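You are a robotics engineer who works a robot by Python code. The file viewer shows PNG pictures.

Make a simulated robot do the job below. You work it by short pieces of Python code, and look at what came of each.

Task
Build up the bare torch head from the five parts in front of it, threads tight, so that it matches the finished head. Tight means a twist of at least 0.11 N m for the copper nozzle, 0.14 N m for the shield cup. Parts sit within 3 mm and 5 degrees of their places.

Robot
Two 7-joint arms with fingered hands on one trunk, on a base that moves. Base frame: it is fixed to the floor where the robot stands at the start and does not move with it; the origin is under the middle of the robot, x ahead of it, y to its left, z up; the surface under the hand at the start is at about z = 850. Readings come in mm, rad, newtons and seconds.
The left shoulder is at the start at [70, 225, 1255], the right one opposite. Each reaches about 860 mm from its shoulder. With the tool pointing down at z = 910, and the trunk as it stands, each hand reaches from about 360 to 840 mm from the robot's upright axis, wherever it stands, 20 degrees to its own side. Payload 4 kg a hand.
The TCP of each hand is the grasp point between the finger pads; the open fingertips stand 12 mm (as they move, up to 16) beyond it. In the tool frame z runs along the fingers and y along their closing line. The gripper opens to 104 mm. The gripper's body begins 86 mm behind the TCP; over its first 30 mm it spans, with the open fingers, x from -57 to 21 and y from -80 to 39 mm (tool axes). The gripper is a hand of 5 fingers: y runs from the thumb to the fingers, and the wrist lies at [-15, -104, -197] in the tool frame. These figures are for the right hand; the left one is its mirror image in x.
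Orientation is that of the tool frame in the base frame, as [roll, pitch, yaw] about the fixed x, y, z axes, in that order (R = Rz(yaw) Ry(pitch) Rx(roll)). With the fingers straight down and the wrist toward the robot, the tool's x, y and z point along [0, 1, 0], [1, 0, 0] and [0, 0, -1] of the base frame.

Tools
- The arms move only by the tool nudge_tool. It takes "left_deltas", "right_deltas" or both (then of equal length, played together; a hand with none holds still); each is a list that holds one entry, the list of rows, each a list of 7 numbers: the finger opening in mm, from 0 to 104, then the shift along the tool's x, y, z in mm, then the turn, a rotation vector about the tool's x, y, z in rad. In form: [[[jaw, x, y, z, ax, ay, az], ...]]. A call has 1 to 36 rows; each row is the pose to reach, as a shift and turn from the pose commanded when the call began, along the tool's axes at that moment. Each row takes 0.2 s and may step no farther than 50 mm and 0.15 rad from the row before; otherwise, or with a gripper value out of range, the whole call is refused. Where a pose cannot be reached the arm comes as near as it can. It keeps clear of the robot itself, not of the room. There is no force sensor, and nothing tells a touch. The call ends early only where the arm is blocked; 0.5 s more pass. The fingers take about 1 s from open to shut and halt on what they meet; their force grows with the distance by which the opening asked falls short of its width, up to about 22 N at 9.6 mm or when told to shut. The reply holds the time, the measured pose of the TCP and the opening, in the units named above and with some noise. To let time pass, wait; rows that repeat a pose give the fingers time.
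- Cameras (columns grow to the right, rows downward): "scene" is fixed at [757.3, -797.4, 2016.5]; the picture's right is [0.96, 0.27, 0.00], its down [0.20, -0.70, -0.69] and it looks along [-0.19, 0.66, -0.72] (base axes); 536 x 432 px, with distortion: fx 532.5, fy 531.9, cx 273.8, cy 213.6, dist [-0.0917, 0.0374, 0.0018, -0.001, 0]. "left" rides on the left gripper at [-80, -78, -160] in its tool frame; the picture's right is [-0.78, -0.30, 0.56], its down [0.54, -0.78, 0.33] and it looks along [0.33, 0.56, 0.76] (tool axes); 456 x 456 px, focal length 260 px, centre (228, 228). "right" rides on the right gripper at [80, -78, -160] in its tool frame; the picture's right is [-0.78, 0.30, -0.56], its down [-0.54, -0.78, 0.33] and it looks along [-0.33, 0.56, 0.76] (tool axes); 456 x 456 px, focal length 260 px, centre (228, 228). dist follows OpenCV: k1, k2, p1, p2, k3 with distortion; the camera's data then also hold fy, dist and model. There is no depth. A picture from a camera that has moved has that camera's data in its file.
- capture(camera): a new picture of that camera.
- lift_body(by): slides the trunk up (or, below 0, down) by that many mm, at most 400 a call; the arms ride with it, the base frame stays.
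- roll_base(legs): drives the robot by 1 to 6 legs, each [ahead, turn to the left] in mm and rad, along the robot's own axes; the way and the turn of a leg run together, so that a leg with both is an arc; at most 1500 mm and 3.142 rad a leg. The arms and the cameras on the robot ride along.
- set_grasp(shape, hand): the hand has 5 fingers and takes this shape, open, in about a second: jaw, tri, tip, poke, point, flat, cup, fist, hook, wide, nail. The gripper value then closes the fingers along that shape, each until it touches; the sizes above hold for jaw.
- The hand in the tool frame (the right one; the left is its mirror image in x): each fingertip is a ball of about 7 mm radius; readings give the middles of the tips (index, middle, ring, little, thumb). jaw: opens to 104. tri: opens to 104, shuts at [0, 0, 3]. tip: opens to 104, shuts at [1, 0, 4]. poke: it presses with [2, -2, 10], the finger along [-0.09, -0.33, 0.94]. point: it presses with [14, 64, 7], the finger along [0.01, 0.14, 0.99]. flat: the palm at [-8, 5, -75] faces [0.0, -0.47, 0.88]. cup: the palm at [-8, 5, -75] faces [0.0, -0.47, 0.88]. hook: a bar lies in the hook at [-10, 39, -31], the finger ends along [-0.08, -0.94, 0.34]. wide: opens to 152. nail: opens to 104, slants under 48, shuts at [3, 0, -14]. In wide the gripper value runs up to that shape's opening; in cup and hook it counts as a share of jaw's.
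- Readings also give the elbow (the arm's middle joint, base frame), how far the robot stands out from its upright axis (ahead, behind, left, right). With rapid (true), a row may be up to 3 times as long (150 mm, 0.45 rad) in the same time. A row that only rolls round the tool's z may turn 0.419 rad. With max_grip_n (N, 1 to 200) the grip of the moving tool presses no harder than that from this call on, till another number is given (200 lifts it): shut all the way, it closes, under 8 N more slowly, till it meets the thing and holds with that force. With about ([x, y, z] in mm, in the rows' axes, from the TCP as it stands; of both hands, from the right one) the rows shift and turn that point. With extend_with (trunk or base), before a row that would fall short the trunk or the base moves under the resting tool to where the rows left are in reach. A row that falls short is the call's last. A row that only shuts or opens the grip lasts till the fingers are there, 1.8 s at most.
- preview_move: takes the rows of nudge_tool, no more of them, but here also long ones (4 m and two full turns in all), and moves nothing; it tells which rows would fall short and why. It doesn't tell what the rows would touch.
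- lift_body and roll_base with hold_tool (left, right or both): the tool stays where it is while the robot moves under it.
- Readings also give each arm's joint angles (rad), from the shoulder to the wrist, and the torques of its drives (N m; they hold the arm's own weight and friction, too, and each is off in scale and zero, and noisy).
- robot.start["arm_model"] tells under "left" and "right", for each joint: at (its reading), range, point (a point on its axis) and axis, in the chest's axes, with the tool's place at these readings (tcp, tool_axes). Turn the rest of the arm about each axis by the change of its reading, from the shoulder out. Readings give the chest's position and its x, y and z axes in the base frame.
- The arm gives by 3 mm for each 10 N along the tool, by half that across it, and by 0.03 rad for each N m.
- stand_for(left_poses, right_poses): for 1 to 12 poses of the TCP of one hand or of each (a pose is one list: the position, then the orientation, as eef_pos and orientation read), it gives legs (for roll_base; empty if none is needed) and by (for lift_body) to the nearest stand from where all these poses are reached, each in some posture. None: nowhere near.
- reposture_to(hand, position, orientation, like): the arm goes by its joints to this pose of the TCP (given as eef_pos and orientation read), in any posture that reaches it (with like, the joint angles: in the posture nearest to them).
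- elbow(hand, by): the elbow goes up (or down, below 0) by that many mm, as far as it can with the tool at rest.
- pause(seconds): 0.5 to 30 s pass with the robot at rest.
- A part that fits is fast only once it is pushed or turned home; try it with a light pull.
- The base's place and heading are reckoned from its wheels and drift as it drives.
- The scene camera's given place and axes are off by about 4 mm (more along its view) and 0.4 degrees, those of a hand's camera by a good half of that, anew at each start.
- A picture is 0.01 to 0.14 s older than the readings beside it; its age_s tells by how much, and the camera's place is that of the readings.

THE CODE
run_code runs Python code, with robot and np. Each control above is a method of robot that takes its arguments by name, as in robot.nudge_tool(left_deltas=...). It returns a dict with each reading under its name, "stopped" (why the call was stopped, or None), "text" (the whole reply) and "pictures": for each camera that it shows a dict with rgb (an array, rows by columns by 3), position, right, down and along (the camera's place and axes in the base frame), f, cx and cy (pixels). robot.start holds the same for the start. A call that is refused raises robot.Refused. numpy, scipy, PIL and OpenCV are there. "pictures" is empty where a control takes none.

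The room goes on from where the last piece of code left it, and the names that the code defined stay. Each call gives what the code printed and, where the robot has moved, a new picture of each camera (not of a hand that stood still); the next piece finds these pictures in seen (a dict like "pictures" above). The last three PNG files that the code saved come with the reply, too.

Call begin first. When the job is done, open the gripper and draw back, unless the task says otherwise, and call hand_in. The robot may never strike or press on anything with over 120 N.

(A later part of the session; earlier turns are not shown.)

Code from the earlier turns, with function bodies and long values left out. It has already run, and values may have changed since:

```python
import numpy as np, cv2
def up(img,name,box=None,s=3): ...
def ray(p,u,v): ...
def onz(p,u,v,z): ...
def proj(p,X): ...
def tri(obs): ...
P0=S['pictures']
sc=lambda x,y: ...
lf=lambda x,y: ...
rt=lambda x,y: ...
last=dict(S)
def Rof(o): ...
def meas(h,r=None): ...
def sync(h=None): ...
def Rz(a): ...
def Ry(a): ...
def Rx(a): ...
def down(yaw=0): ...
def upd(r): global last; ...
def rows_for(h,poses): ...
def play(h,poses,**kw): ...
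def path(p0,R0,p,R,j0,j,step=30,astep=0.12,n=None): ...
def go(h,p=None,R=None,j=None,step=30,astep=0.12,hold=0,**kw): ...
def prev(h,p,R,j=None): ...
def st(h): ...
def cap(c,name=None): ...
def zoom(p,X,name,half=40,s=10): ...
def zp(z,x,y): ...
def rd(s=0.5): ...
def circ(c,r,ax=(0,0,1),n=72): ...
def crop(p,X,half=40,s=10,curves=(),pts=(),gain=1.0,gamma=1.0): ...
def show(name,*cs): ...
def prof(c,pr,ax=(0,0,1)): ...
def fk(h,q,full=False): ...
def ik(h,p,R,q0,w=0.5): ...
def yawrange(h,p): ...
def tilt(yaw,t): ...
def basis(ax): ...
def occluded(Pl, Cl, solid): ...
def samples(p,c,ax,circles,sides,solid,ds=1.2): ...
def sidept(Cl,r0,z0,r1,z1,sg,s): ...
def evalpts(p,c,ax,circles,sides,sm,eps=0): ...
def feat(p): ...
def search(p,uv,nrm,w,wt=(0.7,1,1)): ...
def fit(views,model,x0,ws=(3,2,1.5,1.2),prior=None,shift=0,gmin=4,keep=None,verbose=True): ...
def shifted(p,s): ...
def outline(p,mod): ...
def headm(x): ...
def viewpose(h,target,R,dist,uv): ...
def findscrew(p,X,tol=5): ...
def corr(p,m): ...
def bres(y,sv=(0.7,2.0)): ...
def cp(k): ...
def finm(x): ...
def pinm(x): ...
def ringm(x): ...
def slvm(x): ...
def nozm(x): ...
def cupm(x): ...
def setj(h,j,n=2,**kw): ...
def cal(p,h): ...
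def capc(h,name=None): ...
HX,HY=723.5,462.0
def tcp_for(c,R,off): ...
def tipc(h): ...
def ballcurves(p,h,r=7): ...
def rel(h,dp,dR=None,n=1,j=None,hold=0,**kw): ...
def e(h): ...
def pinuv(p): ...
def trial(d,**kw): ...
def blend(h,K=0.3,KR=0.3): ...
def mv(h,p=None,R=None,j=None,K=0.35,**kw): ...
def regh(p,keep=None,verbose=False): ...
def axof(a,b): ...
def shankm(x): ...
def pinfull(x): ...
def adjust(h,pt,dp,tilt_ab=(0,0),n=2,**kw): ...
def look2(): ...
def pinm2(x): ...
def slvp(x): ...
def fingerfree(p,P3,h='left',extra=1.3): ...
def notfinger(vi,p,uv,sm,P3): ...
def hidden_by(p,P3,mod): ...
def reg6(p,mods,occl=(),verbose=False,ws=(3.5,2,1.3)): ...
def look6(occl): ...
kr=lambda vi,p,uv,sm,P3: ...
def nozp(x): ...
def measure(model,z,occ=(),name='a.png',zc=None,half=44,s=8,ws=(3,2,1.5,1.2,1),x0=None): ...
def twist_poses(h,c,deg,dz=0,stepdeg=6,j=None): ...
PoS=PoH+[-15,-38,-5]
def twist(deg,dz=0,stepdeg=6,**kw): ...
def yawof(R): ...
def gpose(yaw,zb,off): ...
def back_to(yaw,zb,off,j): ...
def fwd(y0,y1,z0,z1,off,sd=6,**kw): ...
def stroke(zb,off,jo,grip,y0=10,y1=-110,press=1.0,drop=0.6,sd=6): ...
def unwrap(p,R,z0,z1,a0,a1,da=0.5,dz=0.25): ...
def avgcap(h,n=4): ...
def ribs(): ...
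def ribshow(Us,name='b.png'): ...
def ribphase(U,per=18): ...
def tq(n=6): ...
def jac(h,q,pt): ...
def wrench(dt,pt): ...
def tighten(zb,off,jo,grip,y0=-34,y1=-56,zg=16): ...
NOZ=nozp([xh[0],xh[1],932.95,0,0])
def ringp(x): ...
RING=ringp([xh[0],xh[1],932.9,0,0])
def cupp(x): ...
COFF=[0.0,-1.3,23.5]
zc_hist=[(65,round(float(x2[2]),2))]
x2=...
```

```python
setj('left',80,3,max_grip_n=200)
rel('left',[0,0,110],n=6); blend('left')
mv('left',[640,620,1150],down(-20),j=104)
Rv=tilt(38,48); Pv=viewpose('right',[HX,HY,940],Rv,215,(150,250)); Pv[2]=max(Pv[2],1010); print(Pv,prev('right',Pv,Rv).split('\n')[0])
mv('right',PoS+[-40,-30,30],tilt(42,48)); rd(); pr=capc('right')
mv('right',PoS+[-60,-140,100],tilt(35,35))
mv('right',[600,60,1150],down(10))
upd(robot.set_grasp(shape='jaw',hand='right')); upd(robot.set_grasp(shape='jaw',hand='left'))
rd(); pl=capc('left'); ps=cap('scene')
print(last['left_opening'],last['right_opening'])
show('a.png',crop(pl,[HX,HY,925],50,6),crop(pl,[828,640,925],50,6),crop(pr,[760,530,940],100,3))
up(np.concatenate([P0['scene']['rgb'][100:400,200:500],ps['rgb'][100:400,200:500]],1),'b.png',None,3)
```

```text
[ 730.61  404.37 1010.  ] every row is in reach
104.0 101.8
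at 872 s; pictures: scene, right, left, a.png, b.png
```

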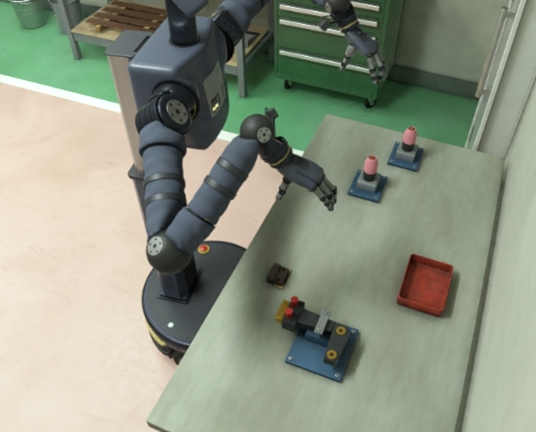

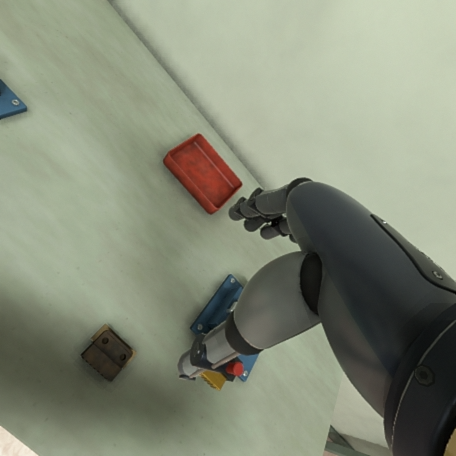

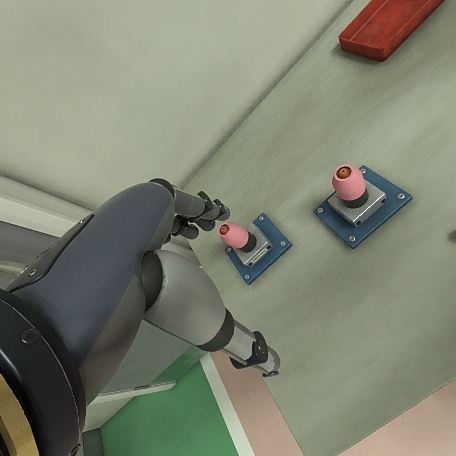

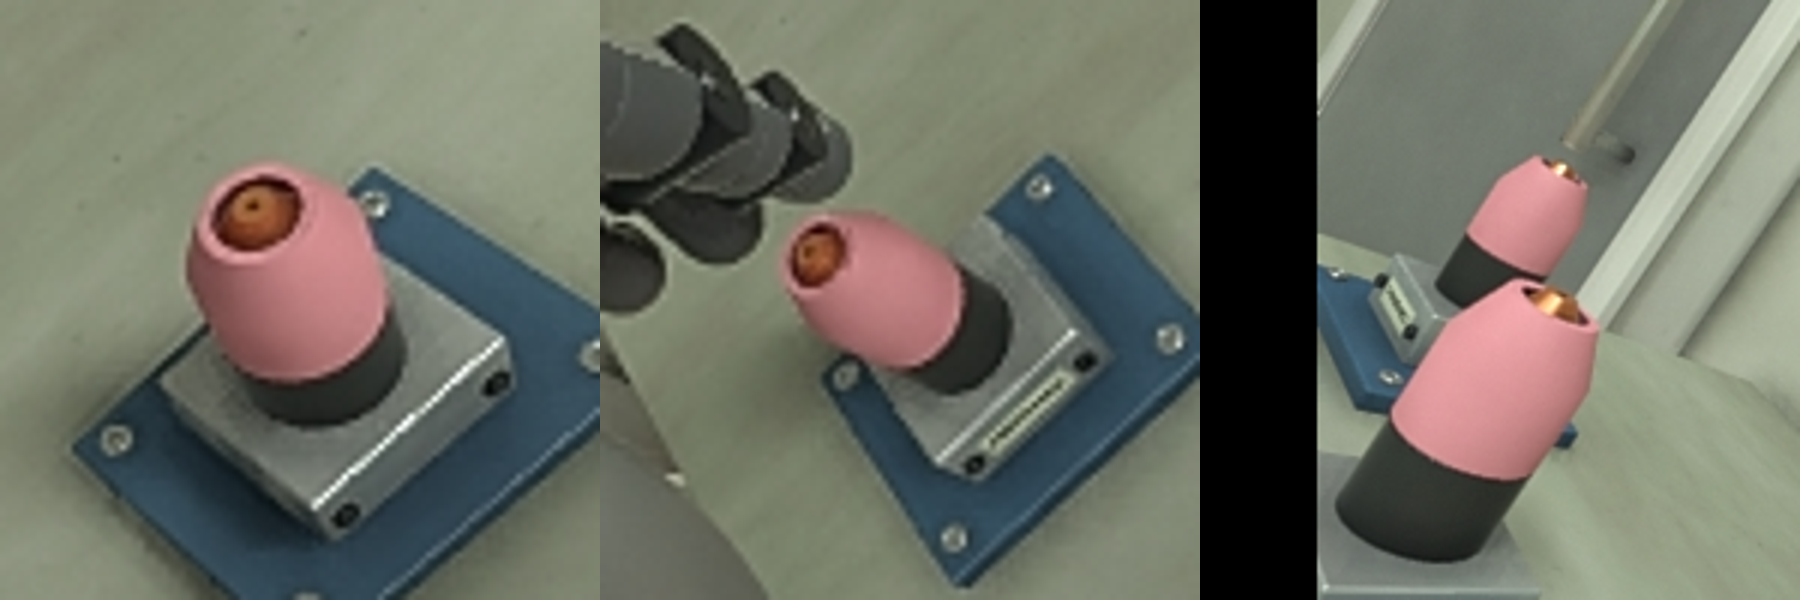

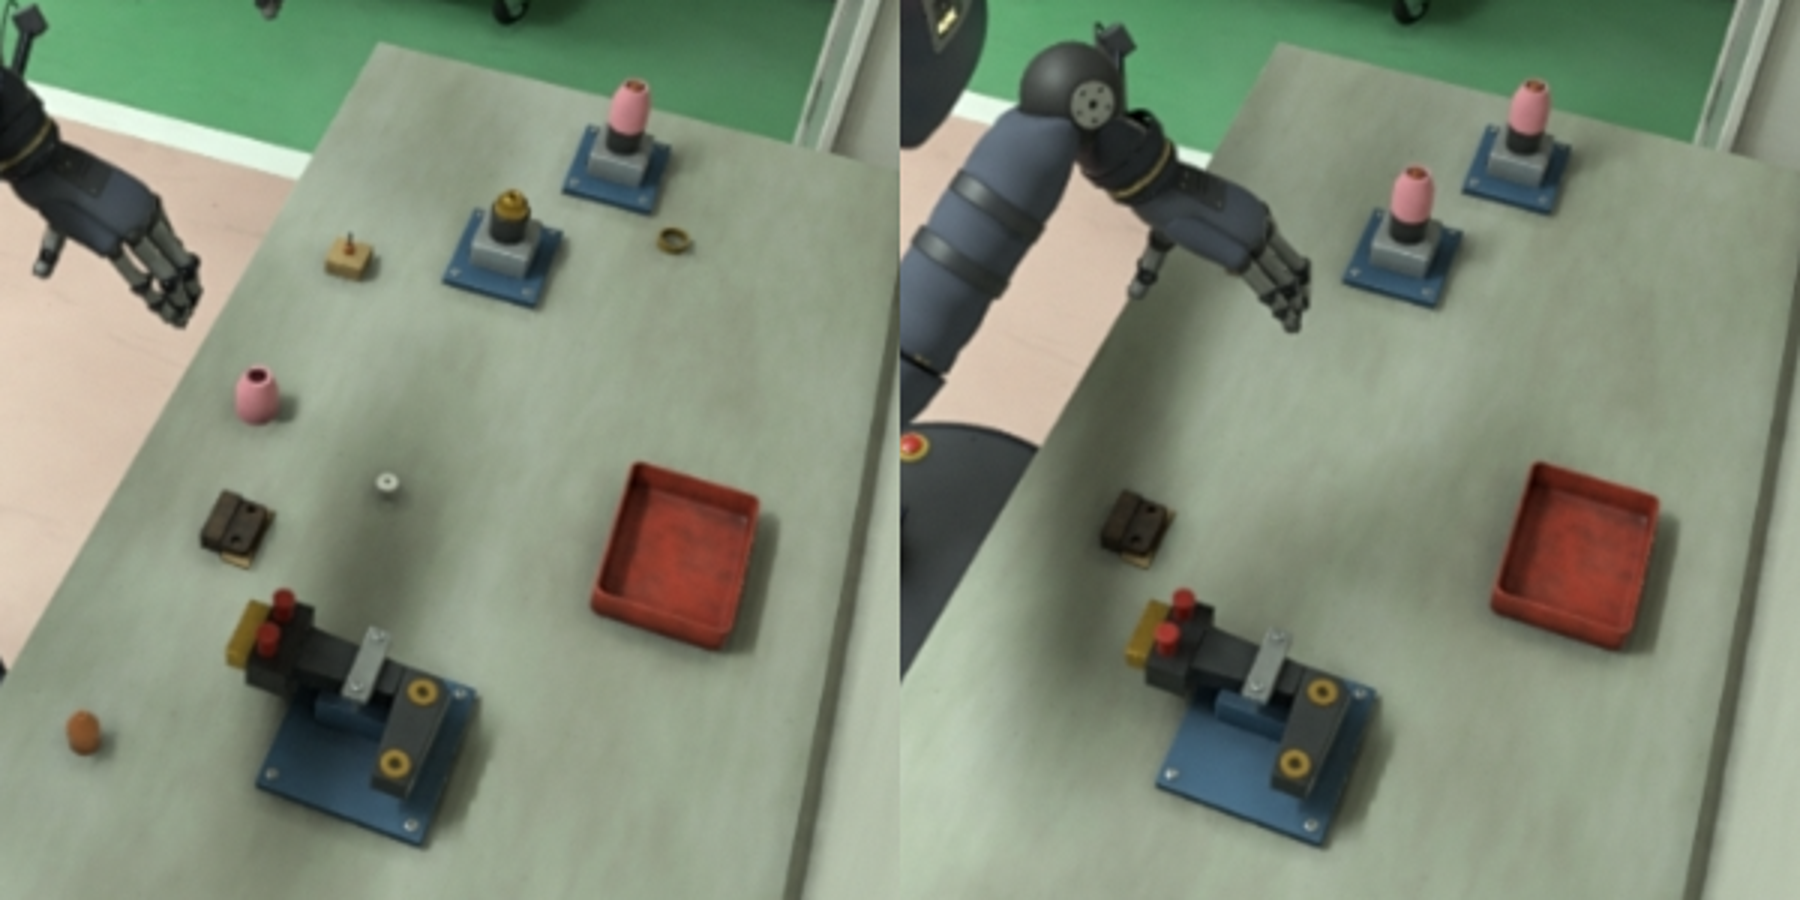

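```python
mv('right',[590,-110,1170],down(0)); rd(); ps=cap('scene')
up(np.concatenate([P0['scene']['rgb'][110:230,290:450],ps['rgb'][110:230,290:450]],1),'b.png',None,5)
```

```text
at 875 s; pictures: scene, right, b.png
```

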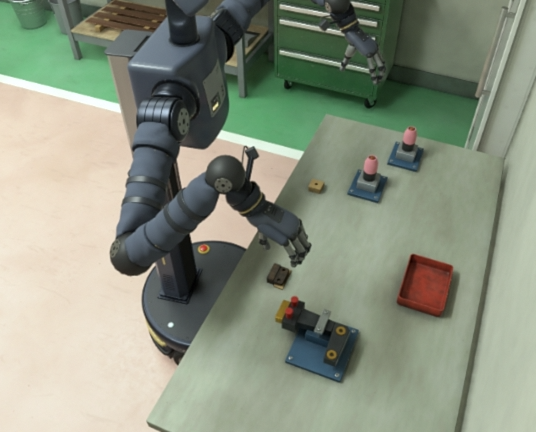

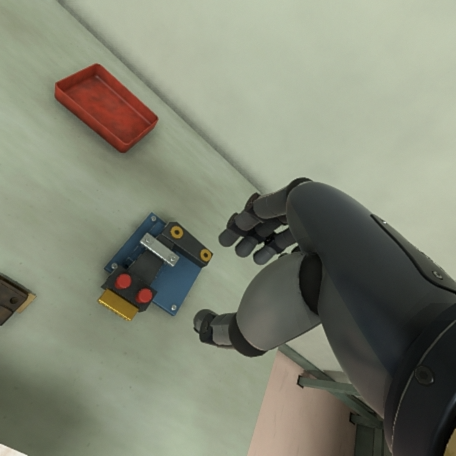

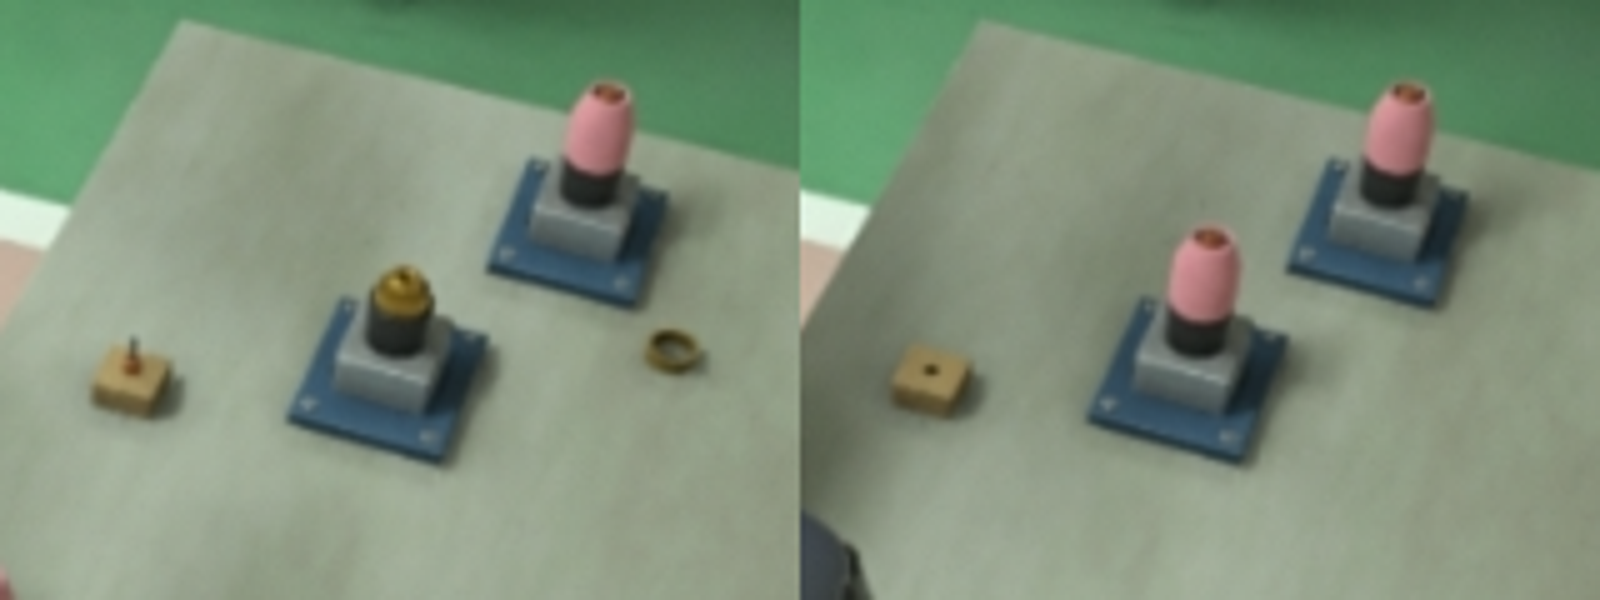

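```python
setj('right',104,4); print(last['right_opening'],last['left_opening'],last['left_eef_pos'],last['right_eef_pos'])
```

```text
97.1 104.0 [639.9, 623.7, 1152.8] [590.9, -115.2, 1170.4]
at 881 s; pictures: scene, right
```

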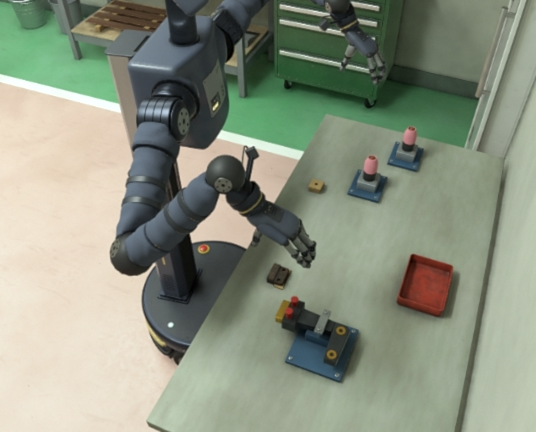

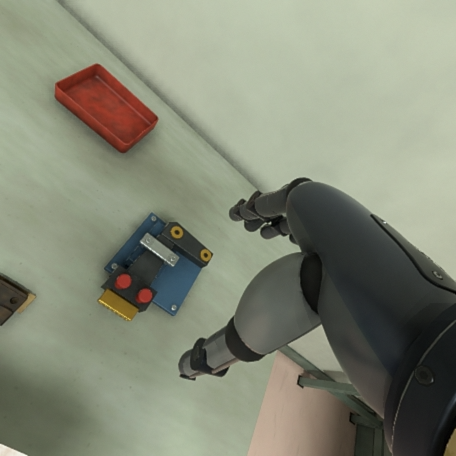

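Request:
hand_in()

```text
Handed in.
```

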